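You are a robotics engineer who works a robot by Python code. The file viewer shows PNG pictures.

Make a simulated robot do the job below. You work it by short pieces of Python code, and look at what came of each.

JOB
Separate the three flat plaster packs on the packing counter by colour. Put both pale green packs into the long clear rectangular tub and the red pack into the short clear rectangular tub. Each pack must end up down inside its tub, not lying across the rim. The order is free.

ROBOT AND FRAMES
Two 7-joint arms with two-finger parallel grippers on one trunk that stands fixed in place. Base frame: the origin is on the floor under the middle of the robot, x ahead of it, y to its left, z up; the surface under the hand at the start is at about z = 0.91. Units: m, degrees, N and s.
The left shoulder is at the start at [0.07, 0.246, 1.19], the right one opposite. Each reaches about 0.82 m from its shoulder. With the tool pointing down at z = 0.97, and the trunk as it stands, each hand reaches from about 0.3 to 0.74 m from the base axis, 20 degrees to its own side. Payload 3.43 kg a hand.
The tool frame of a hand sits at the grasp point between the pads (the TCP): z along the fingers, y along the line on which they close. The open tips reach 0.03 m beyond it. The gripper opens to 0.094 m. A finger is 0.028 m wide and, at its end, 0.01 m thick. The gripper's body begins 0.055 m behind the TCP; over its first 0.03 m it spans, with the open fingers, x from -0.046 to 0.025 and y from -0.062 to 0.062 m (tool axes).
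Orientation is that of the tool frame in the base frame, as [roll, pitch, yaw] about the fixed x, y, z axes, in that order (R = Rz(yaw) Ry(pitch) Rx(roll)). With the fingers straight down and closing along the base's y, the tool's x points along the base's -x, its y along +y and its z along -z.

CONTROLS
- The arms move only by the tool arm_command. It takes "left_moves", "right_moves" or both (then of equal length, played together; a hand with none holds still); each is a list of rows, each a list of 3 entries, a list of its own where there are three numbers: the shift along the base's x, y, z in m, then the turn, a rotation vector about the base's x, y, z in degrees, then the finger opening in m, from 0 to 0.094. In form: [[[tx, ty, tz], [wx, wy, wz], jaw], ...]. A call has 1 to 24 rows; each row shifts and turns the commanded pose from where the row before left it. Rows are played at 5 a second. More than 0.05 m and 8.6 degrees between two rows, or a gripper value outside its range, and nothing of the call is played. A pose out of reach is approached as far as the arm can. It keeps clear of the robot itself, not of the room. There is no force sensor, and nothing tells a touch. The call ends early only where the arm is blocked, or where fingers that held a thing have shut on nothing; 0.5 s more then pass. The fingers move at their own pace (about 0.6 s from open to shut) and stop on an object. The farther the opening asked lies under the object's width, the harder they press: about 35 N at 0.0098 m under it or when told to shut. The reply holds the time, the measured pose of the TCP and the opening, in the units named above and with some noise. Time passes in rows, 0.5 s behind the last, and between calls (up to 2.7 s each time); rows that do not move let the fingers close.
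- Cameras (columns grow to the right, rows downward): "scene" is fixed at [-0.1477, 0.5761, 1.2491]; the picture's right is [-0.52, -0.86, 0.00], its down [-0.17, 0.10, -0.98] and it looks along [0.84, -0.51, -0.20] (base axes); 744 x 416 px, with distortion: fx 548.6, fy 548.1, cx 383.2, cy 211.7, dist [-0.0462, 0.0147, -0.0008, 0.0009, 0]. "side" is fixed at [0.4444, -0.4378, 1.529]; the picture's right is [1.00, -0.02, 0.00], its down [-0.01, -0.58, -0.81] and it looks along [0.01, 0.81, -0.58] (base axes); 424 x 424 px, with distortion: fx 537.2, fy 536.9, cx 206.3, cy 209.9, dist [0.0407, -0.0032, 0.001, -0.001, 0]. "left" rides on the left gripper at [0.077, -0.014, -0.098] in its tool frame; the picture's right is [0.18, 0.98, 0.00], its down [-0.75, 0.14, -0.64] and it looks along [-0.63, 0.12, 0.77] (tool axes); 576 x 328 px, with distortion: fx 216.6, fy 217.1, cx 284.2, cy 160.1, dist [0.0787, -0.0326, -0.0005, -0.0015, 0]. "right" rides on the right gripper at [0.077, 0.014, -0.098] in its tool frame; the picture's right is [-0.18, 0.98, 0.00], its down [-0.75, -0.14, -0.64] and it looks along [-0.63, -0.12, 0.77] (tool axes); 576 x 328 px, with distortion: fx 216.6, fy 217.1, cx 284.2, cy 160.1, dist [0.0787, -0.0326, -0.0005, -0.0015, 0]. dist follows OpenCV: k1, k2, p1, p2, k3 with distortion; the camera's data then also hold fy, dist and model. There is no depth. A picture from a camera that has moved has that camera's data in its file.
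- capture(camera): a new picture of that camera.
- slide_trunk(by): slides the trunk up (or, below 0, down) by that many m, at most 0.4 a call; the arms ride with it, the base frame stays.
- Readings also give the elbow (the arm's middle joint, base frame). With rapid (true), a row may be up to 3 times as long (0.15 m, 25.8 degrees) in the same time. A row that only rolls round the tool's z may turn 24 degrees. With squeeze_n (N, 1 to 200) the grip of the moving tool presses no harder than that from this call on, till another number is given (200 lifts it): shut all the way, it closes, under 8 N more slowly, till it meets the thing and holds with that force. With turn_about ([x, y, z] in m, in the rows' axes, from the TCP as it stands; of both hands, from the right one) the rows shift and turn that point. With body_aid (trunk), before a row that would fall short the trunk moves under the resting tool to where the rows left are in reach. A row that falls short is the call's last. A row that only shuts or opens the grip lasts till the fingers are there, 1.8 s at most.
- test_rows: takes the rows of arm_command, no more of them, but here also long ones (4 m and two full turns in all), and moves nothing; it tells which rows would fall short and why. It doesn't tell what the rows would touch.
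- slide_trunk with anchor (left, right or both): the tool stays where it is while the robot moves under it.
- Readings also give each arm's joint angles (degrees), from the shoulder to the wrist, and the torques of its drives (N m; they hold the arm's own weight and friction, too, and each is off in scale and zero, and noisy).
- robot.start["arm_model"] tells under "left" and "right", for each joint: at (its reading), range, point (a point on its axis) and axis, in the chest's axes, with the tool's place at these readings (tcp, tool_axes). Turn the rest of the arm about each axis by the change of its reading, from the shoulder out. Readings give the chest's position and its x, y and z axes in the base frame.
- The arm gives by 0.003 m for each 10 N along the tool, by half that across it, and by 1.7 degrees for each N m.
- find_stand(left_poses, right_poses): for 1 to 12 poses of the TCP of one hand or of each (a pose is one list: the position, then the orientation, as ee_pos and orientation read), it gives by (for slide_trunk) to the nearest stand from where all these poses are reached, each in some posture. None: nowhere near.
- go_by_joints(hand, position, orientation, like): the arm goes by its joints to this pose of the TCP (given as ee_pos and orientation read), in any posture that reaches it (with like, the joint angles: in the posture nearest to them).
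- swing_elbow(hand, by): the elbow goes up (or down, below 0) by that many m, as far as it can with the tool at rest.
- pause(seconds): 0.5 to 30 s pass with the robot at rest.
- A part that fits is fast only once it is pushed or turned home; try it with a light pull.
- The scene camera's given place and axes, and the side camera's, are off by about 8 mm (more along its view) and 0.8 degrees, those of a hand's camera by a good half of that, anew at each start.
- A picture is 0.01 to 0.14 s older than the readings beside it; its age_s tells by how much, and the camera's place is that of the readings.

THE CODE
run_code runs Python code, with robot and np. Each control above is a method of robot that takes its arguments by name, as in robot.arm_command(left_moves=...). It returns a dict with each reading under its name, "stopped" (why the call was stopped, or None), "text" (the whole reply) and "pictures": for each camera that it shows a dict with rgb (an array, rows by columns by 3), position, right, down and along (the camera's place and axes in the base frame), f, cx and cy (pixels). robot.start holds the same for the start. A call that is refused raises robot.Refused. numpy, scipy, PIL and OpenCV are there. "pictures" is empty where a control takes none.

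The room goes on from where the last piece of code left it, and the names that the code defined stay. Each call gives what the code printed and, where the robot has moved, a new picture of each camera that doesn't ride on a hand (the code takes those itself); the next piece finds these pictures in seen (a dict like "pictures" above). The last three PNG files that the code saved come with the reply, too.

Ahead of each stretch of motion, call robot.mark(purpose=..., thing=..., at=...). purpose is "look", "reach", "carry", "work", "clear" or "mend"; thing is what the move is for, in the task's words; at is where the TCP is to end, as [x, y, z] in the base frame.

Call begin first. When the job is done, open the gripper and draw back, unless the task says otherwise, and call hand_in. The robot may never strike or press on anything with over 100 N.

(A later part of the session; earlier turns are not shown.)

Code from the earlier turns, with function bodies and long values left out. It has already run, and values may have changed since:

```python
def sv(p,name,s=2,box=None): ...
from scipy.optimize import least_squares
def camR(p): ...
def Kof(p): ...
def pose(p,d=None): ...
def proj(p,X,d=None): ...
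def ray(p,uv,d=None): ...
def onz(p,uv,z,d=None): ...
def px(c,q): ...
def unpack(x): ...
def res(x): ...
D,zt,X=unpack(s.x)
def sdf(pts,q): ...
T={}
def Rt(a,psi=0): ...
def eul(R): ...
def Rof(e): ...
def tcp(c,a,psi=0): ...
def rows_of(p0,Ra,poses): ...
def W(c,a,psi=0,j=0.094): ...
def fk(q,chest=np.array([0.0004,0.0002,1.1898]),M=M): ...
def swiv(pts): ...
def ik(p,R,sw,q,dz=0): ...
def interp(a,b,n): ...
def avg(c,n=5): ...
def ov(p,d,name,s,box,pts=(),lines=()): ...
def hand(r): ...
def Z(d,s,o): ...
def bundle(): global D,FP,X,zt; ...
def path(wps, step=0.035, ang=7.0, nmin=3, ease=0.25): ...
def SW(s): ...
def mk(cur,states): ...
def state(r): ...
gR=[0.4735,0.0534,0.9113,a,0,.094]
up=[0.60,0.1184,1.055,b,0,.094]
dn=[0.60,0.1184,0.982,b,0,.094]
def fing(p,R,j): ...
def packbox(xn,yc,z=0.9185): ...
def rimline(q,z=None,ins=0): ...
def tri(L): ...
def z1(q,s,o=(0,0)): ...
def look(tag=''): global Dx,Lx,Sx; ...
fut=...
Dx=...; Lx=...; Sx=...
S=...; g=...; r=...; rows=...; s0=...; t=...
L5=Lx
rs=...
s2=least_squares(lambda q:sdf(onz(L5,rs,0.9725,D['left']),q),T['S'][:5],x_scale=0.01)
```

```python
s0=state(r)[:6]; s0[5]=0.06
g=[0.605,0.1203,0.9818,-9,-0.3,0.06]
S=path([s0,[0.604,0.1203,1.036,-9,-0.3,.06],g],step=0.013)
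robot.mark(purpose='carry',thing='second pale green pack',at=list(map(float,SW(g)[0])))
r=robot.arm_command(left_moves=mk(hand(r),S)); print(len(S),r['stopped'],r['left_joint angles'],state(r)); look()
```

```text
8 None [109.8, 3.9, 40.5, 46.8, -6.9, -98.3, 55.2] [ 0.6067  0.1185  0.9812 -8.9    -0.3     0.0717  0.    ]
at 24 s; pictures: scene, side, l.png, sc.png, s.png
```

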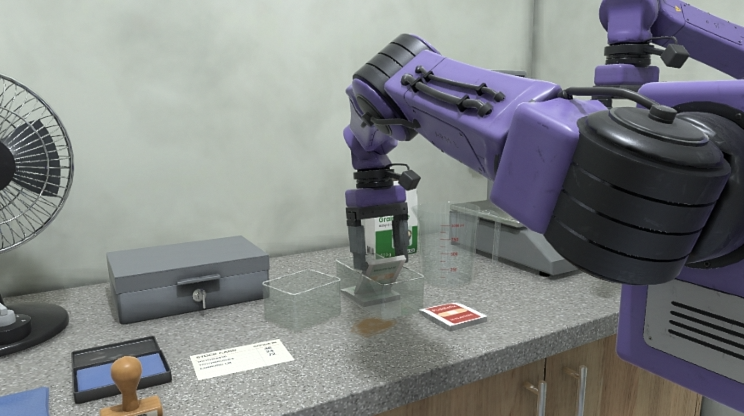

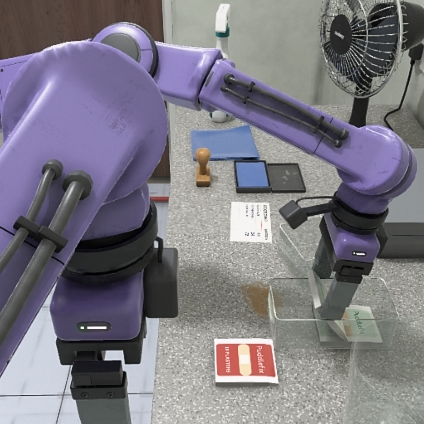

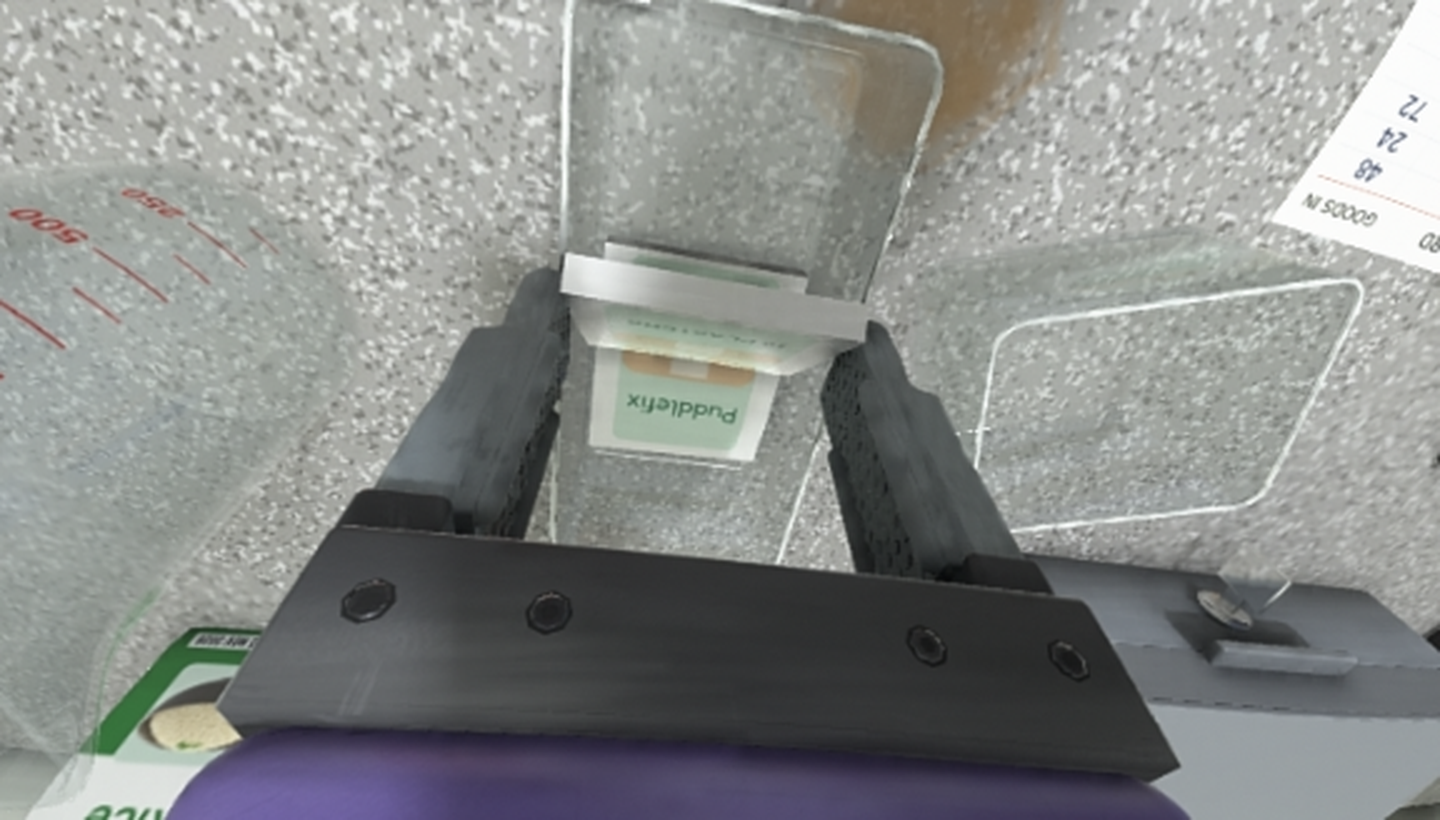

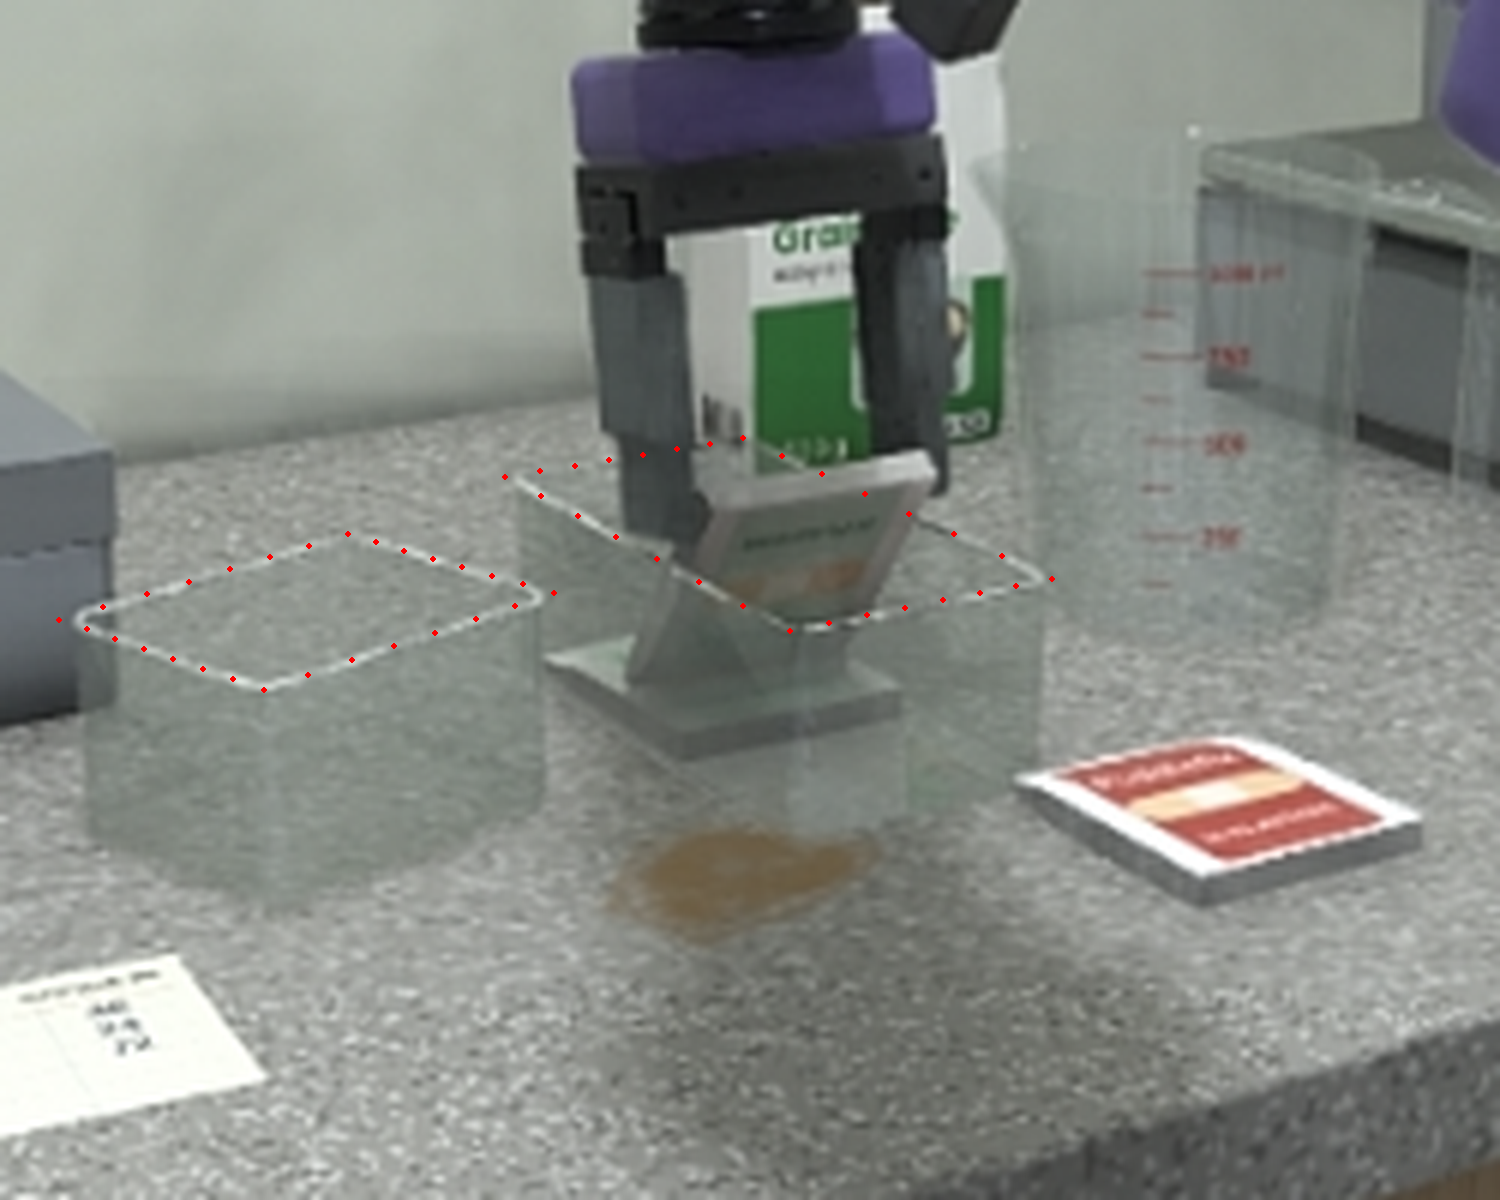

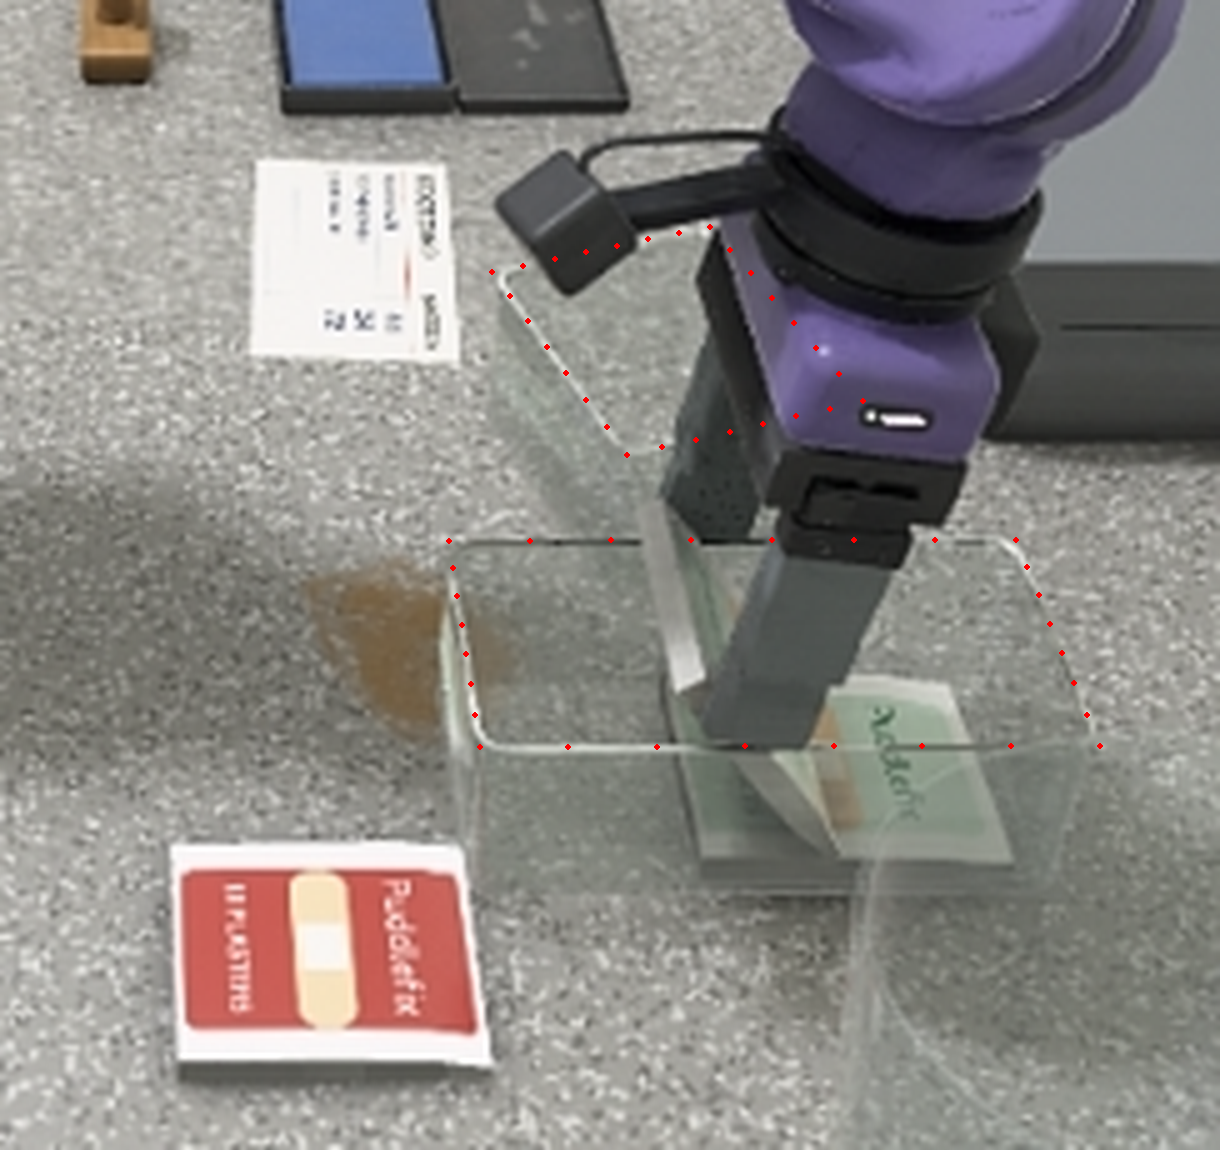

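```python
robot.mark(purpose='clear',thing='second pale green pack',at=list(map(float,hand(r)[0])))
r=robot.arm_command(left_moves=[[[0,0,0],[0,0,0],0.09]]); print(r['stopped'],state(r)); look()
```

```text
None [ 0.6069  0.1186  0.9809 -8.9    -0.3     0.0899  0.    ]
at 25 s; pictures: scene, side, l.png, sc.png, s.png
```

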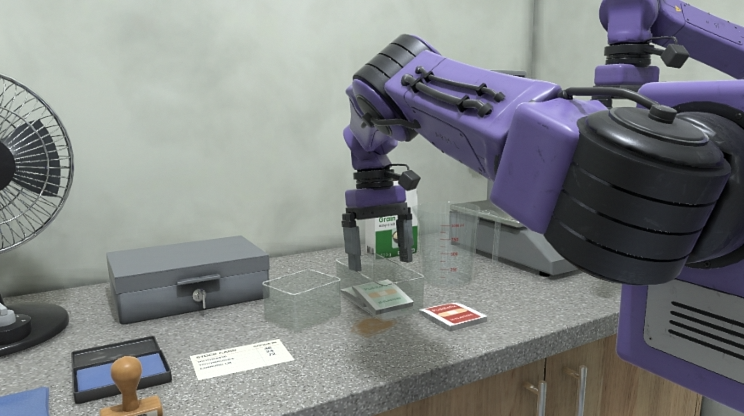

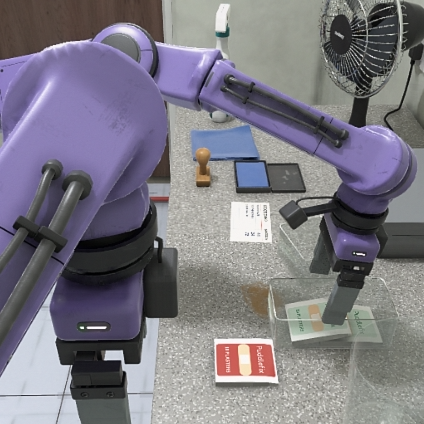

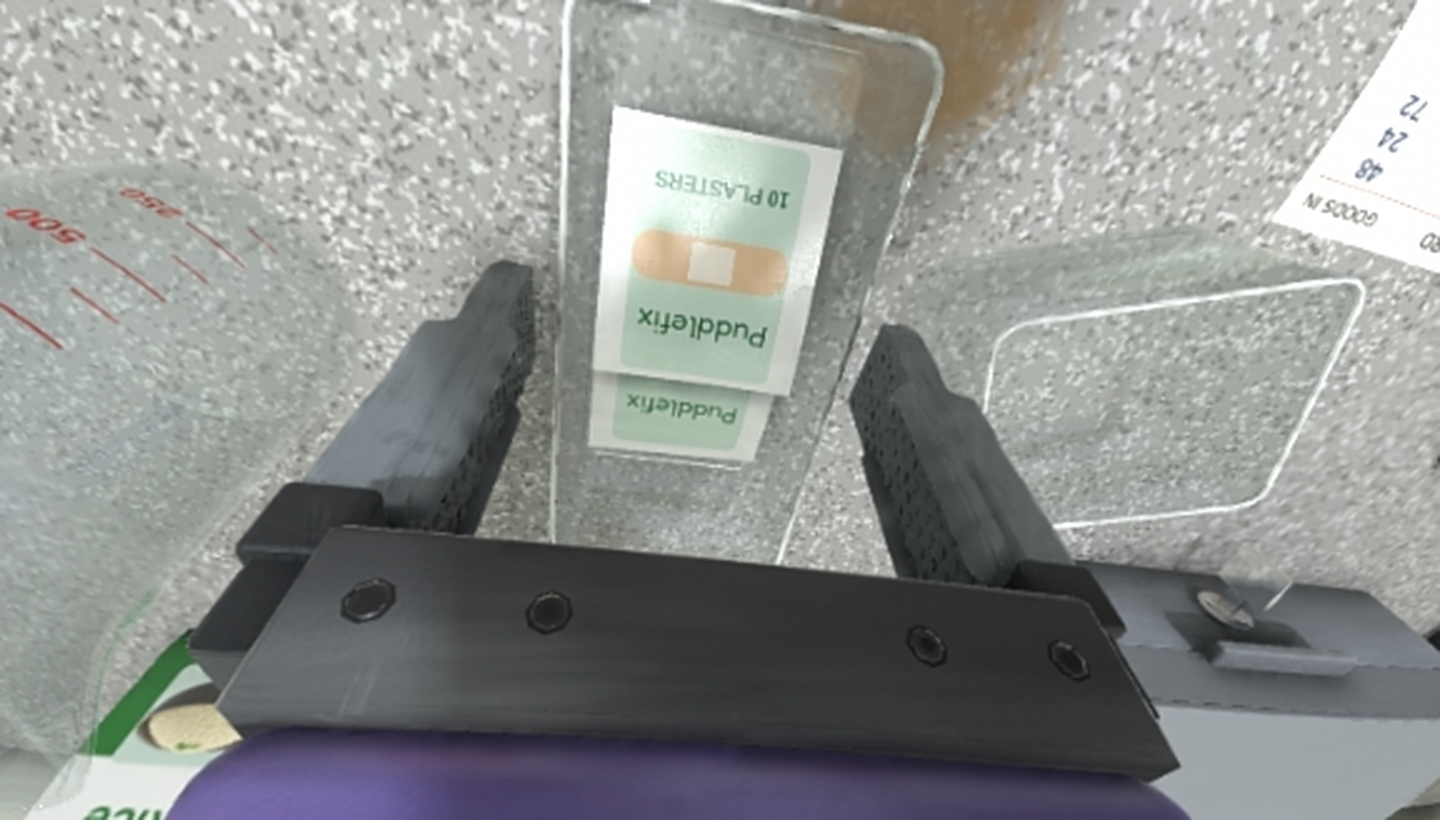

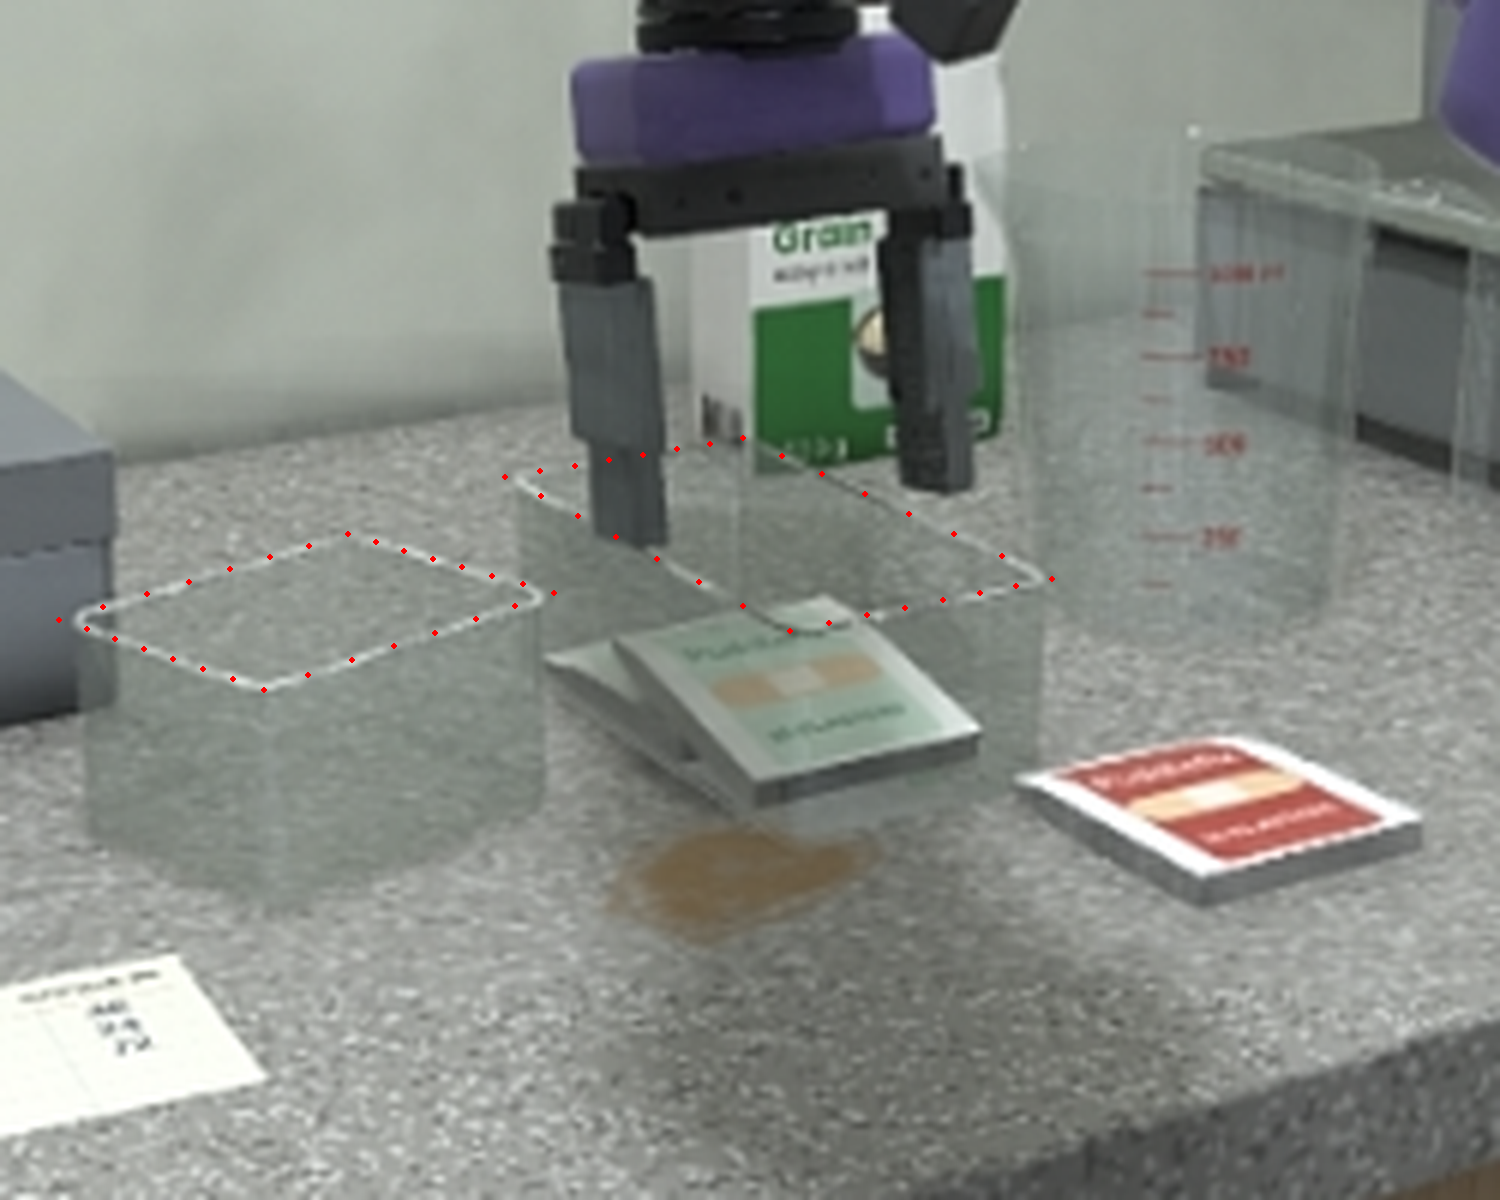

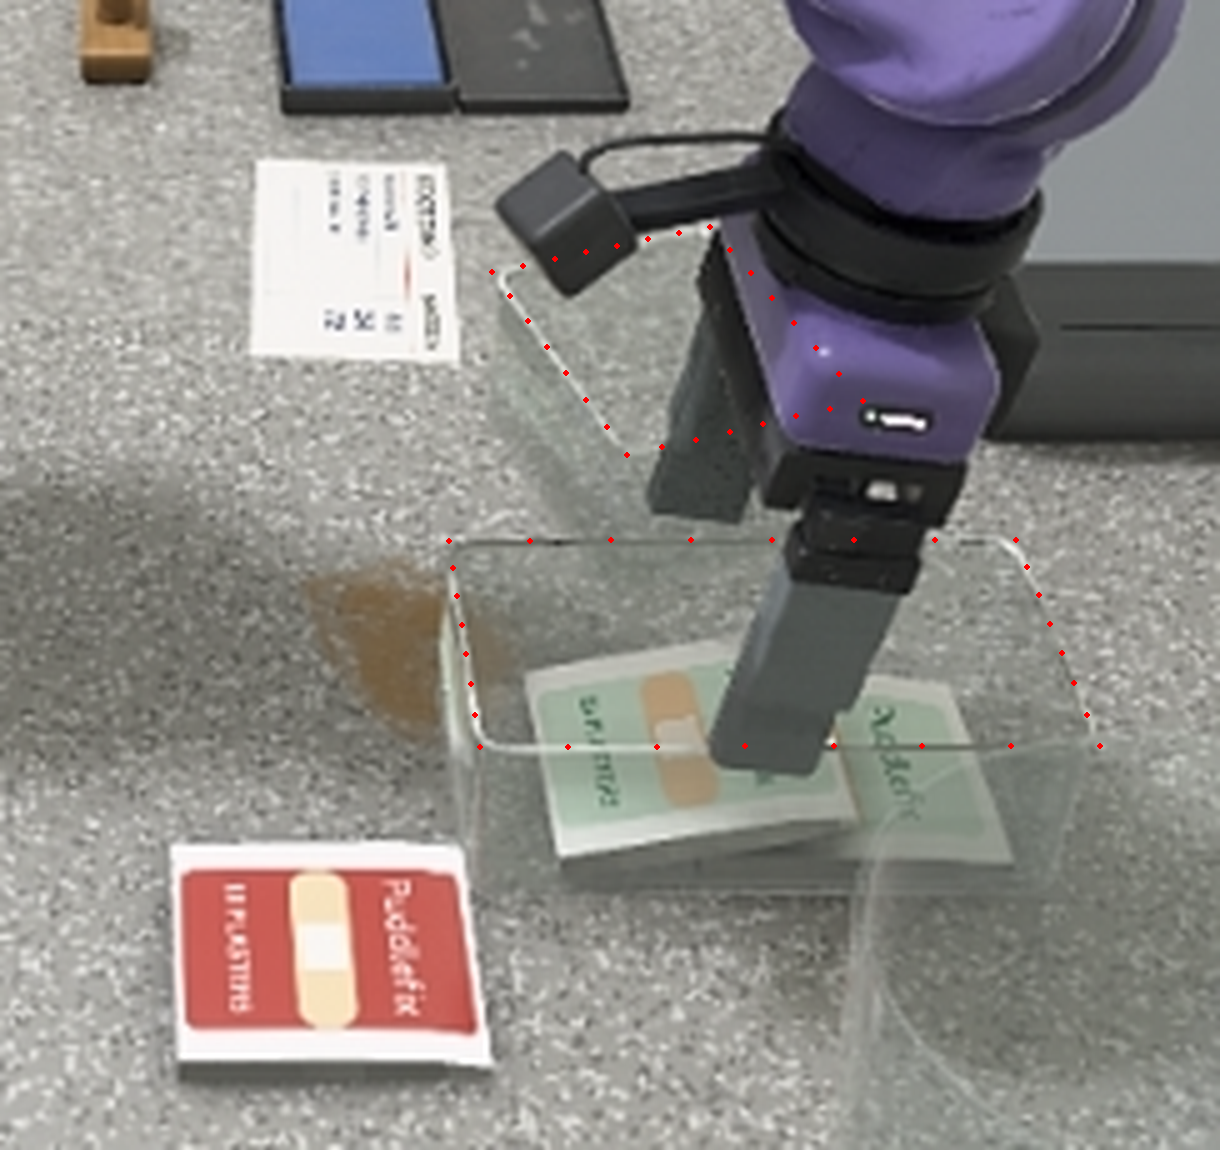

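```python
L6=Lx
rs=[z1(q,2.5) for q in((1060,318),(1190,301),(1310,286),(1348,326),(1312,400),(1280,468),(1210,510),(1100,521),(993,365),(987,410))]
s2=least_squares(lambda q:sdf(onz(L6,rs,0.9725,D['left']),q),T['S'][:5],x_scale=0.01); print(s2.x,np.degrees(s2.x[2]))
s0=state(r)[:6]; s0[5]=0.09
g=[0.4735,0.0538,0.9126,45,0,0.09]
S=path([s0,[0.59,0.115,1.002,-2,0,.09],[0.52,0.075,1.0,24,0,.09],[0.481,0.055,0.962,40,0,.09],[0.474,0.0538,0.93,45,0,.09],g],step=0.024,ang=7)
rows=mk(hand(r),S)
fut=mk(SW(g),[[0.465,0.055,0.96,43,0,.094],[0.49,0.14,1.03,25,-15,.094],[0.55,0.22,1.05,8,-45,.094],[0.631,0.262,1.045,-14,-72,.094],[0.631,0.262,0.982,-14,-72,.094],[0.55,0.32,1.12,0,-50,.094]])
t=robot.test_rows(left_moves=rows+fut)['text']; print(len(rows),t)
if t.startswith('every'):
    robot.mark(purpose='reach',thing='red pack',at=list(map(float,SW(g)[0])))
    r=robot.arm_command(left_moves=rows); print(r['stopped'],r['left_joint angles'],state(r))
    Lx=avg('left'); Sx=avg('scene'); Dx=avg('side')
    ln=fing(*hand(r),r['left_opening'])+[packbox(0.4629,0.0534)]; pts=[np.r_[X[n][:2],zt] for n in('Rnl','Rnr')]
    ov(Lx,D['left'],'l.png',5,(140,40,460,210),pts,ln); ov(Sx,D['scene'],'sc.png',8,(370,240,550,370),pts,ln); ov(Dx,D['side'],'s.png',8,(170,285,300,415),pts,ln)
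```

```text
[0.6303 0.2615 1.8746 0.0491 0.041 ] 107.40618903365713
13 every row is in reach
None [113.0, 19.3, 50.5, 125.8, -113.3, -82.1, 146.7] [ 0.4722  0.0538  0.9132 44.6001  0.0298  0.0899 -0.0712]
at 29 s; pictures: scene, side, l.png, sc.png, s.png
```

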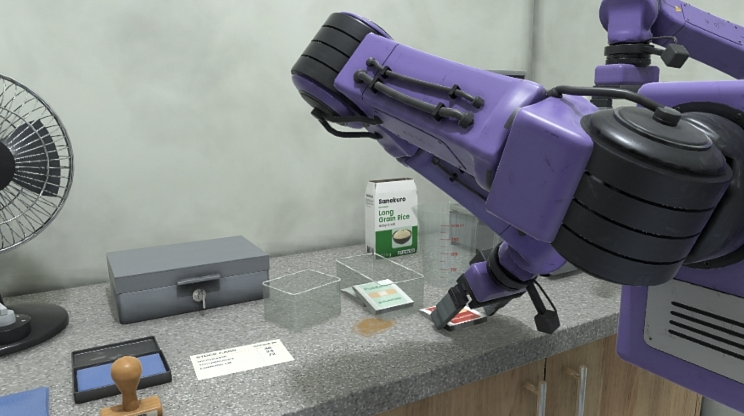

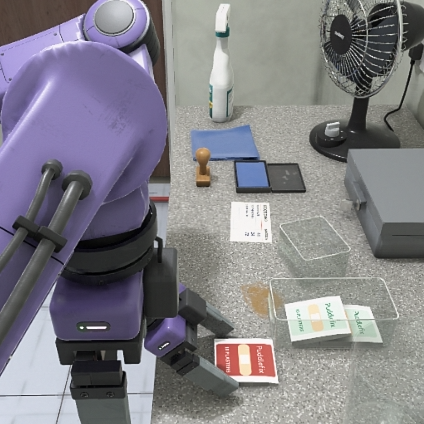

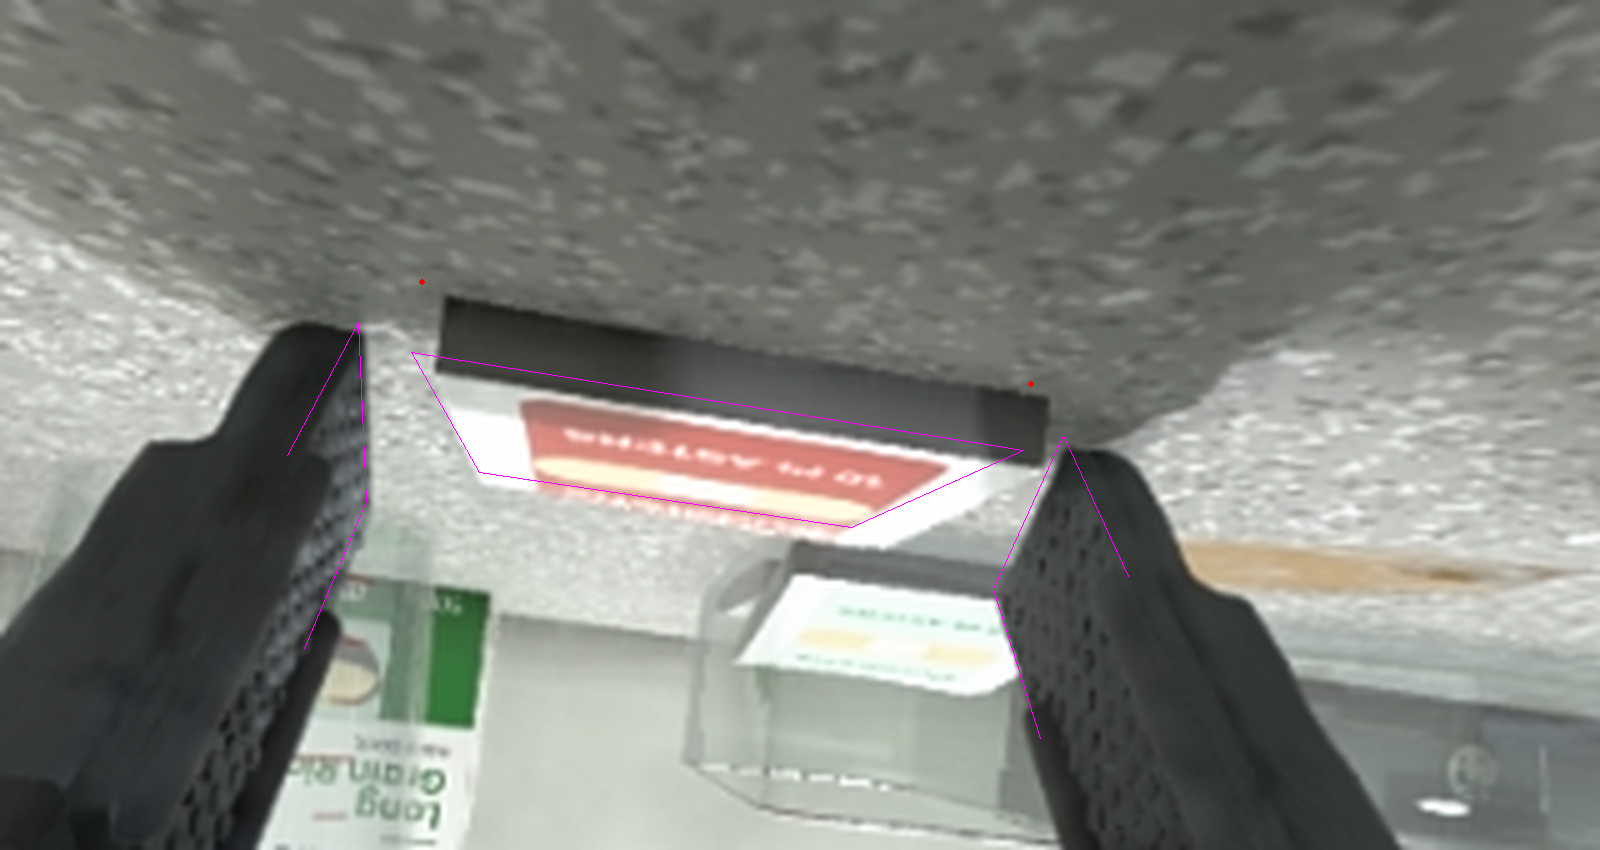

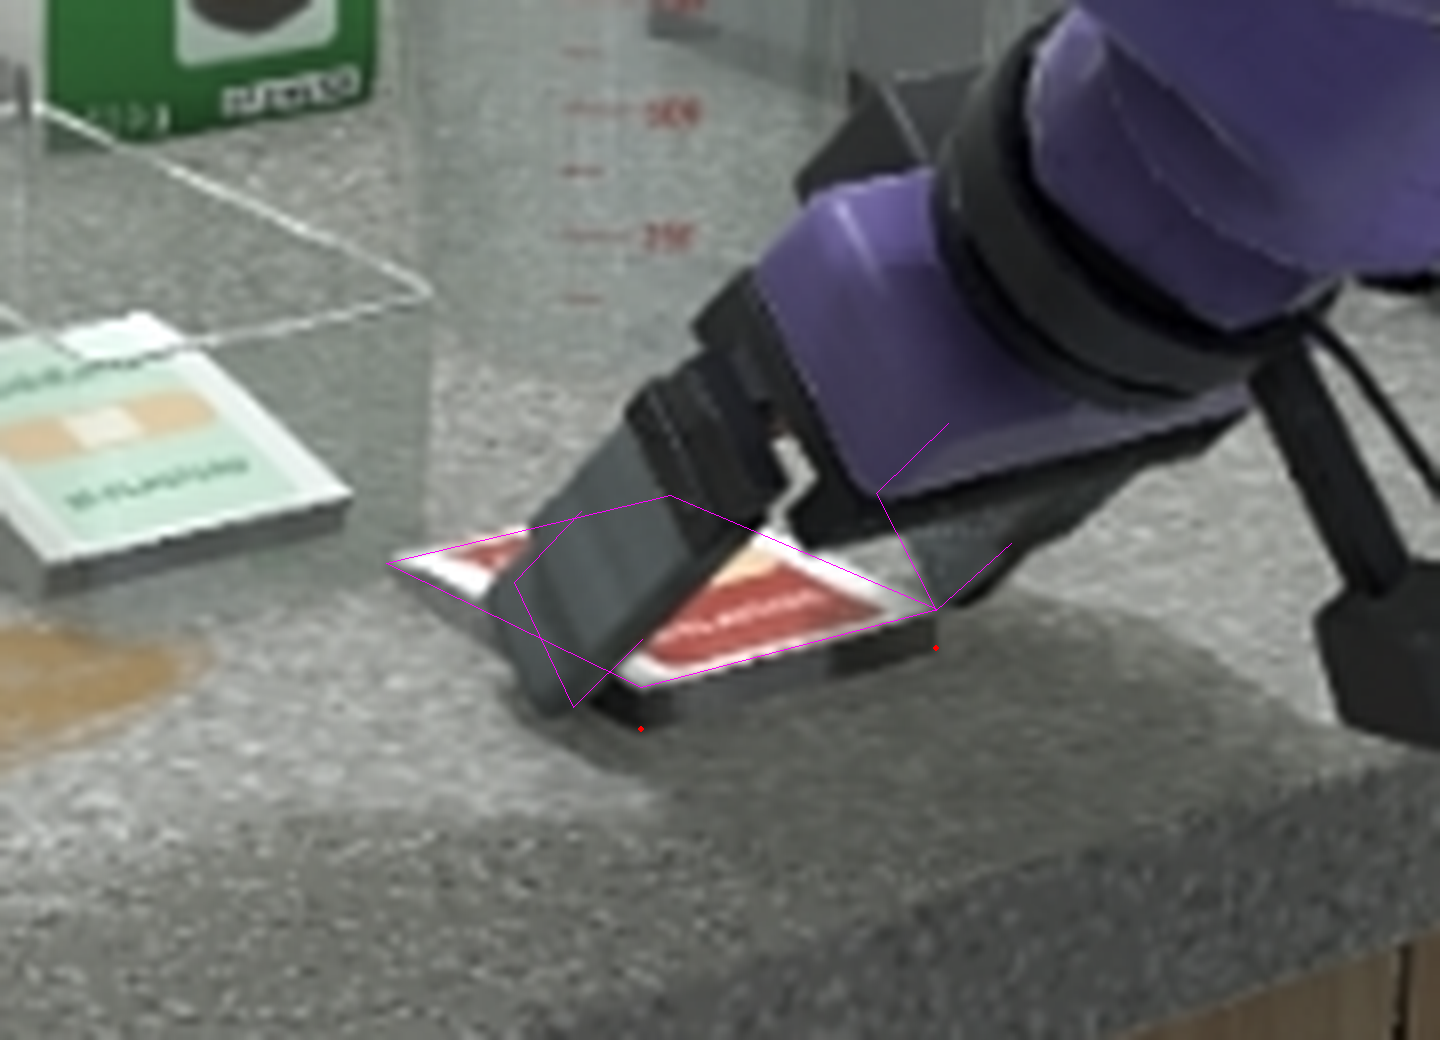

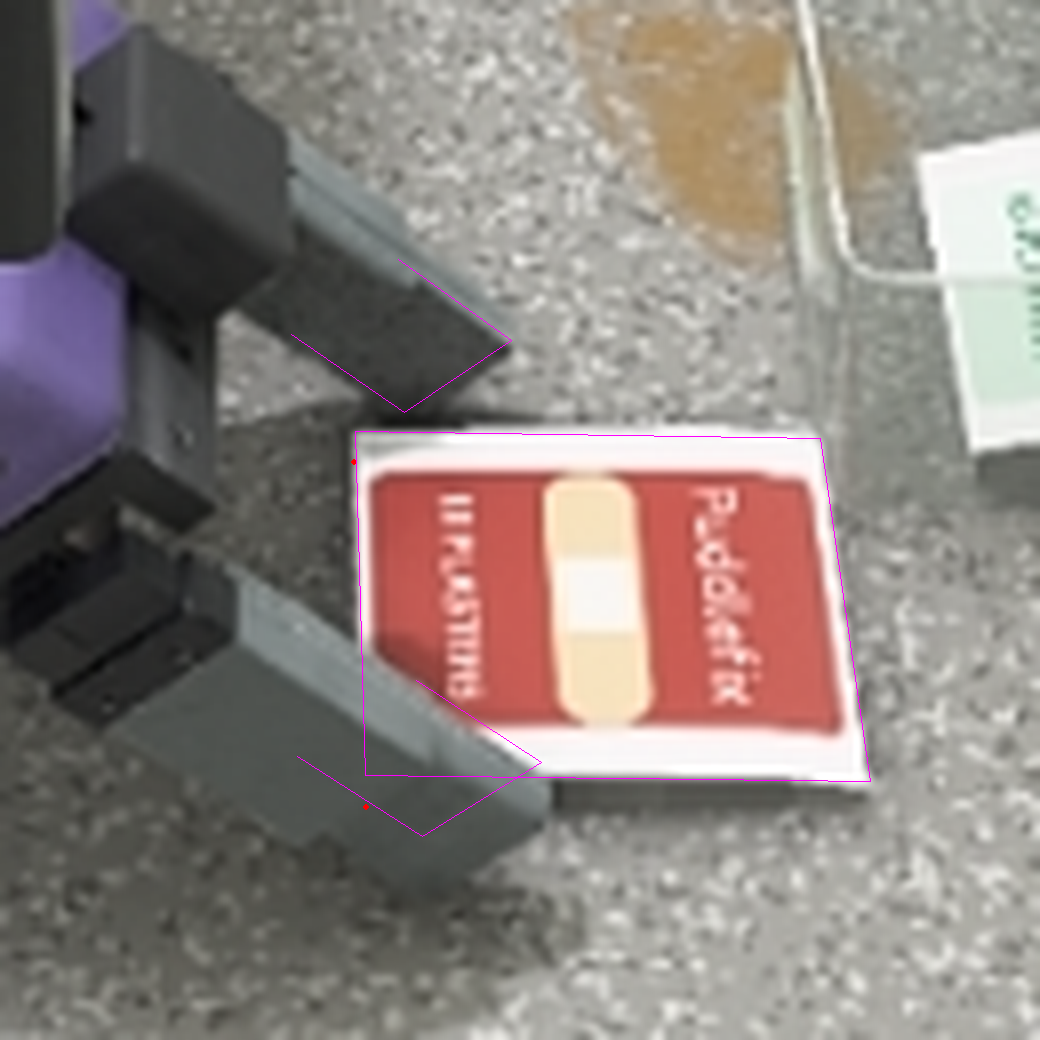

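```python
robot.mark(purpose='reach',thing='red pack',at=list(map(float,hand(r)[0]+[0.0005,0.001,-0.0005])))
r=robot.arm_command(left_moves=[[[0.0005,0.001,-0.0005],[0,0,0],0.084],[[0,0,0],[0,0,0],0.06]],squeeze_n=18)
print(r['stopped'],state(r))
if 0.067<r['left_opening']<0.079:
    hg=hand(r); s0=state(r)[:6]; s0[5]=0.06
    g=[0.631,0.262,1.048,-12,-72.1,0.06]
    S=path([s0,[0.464,0.056,0.952,43,0,.06],[0.475,0.10,1.02,31,-8,.06],[0.55,0.205,1.056,9,-40,.06],g],step=0.036,ang=7.5)
    th=np.radians(45-S[:,3]); print(np.c_[S[:,0]+0.074*np.cos(th)+0.008*np.sin(th),S[:,2]-0.075*np.sin(th)-0.002].T)
    rows=mk(hand(r),S); t=robot.test_rows(left_moves=rows)['text']; print(t)
    if t.startswith('every'):
        robot.mark(purpose='carry',thing='red pack',at=list(map(float,tcp([0.631,0.262,0.982],-12,-72.1))))
        r=robot.arm_command(left_moves=rows); print(len(S),r['stopped'],r['left_joint angles'],state(r))
look(); sv(Lx,'l.png',6,(170,20,410,220))
```

```text
None [ 0.4719  0.0547  0.9114 44.7     0.2     0.072   0.    ]
[[0.5423 0.5382 0.5406 0.5453 0.552  0.5624 0.575  0.5883 0.6018 0.6144 0.6262 0.6381 0.6499 0.6617 0.6706 0.676  0.678 ]
 [0.9219 0.947  0.9734 0.9928 1.0026 1.0079 1.0113 1.013  1.0127 1.01   1.0058 1.0016 0.9971 0.9919 0.9874 0.9843 0.9831]]
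every row is in reach
17 None [108.4, 22.1, 65.4, 52.8, -35.2, -117.2, -6.8] [  0.6326   0.263    1.0486 -11.9    -72.2206   0.0718   0.0979]
at 34 s; pictures: scene, side, sc.png, s.png, l.png
```

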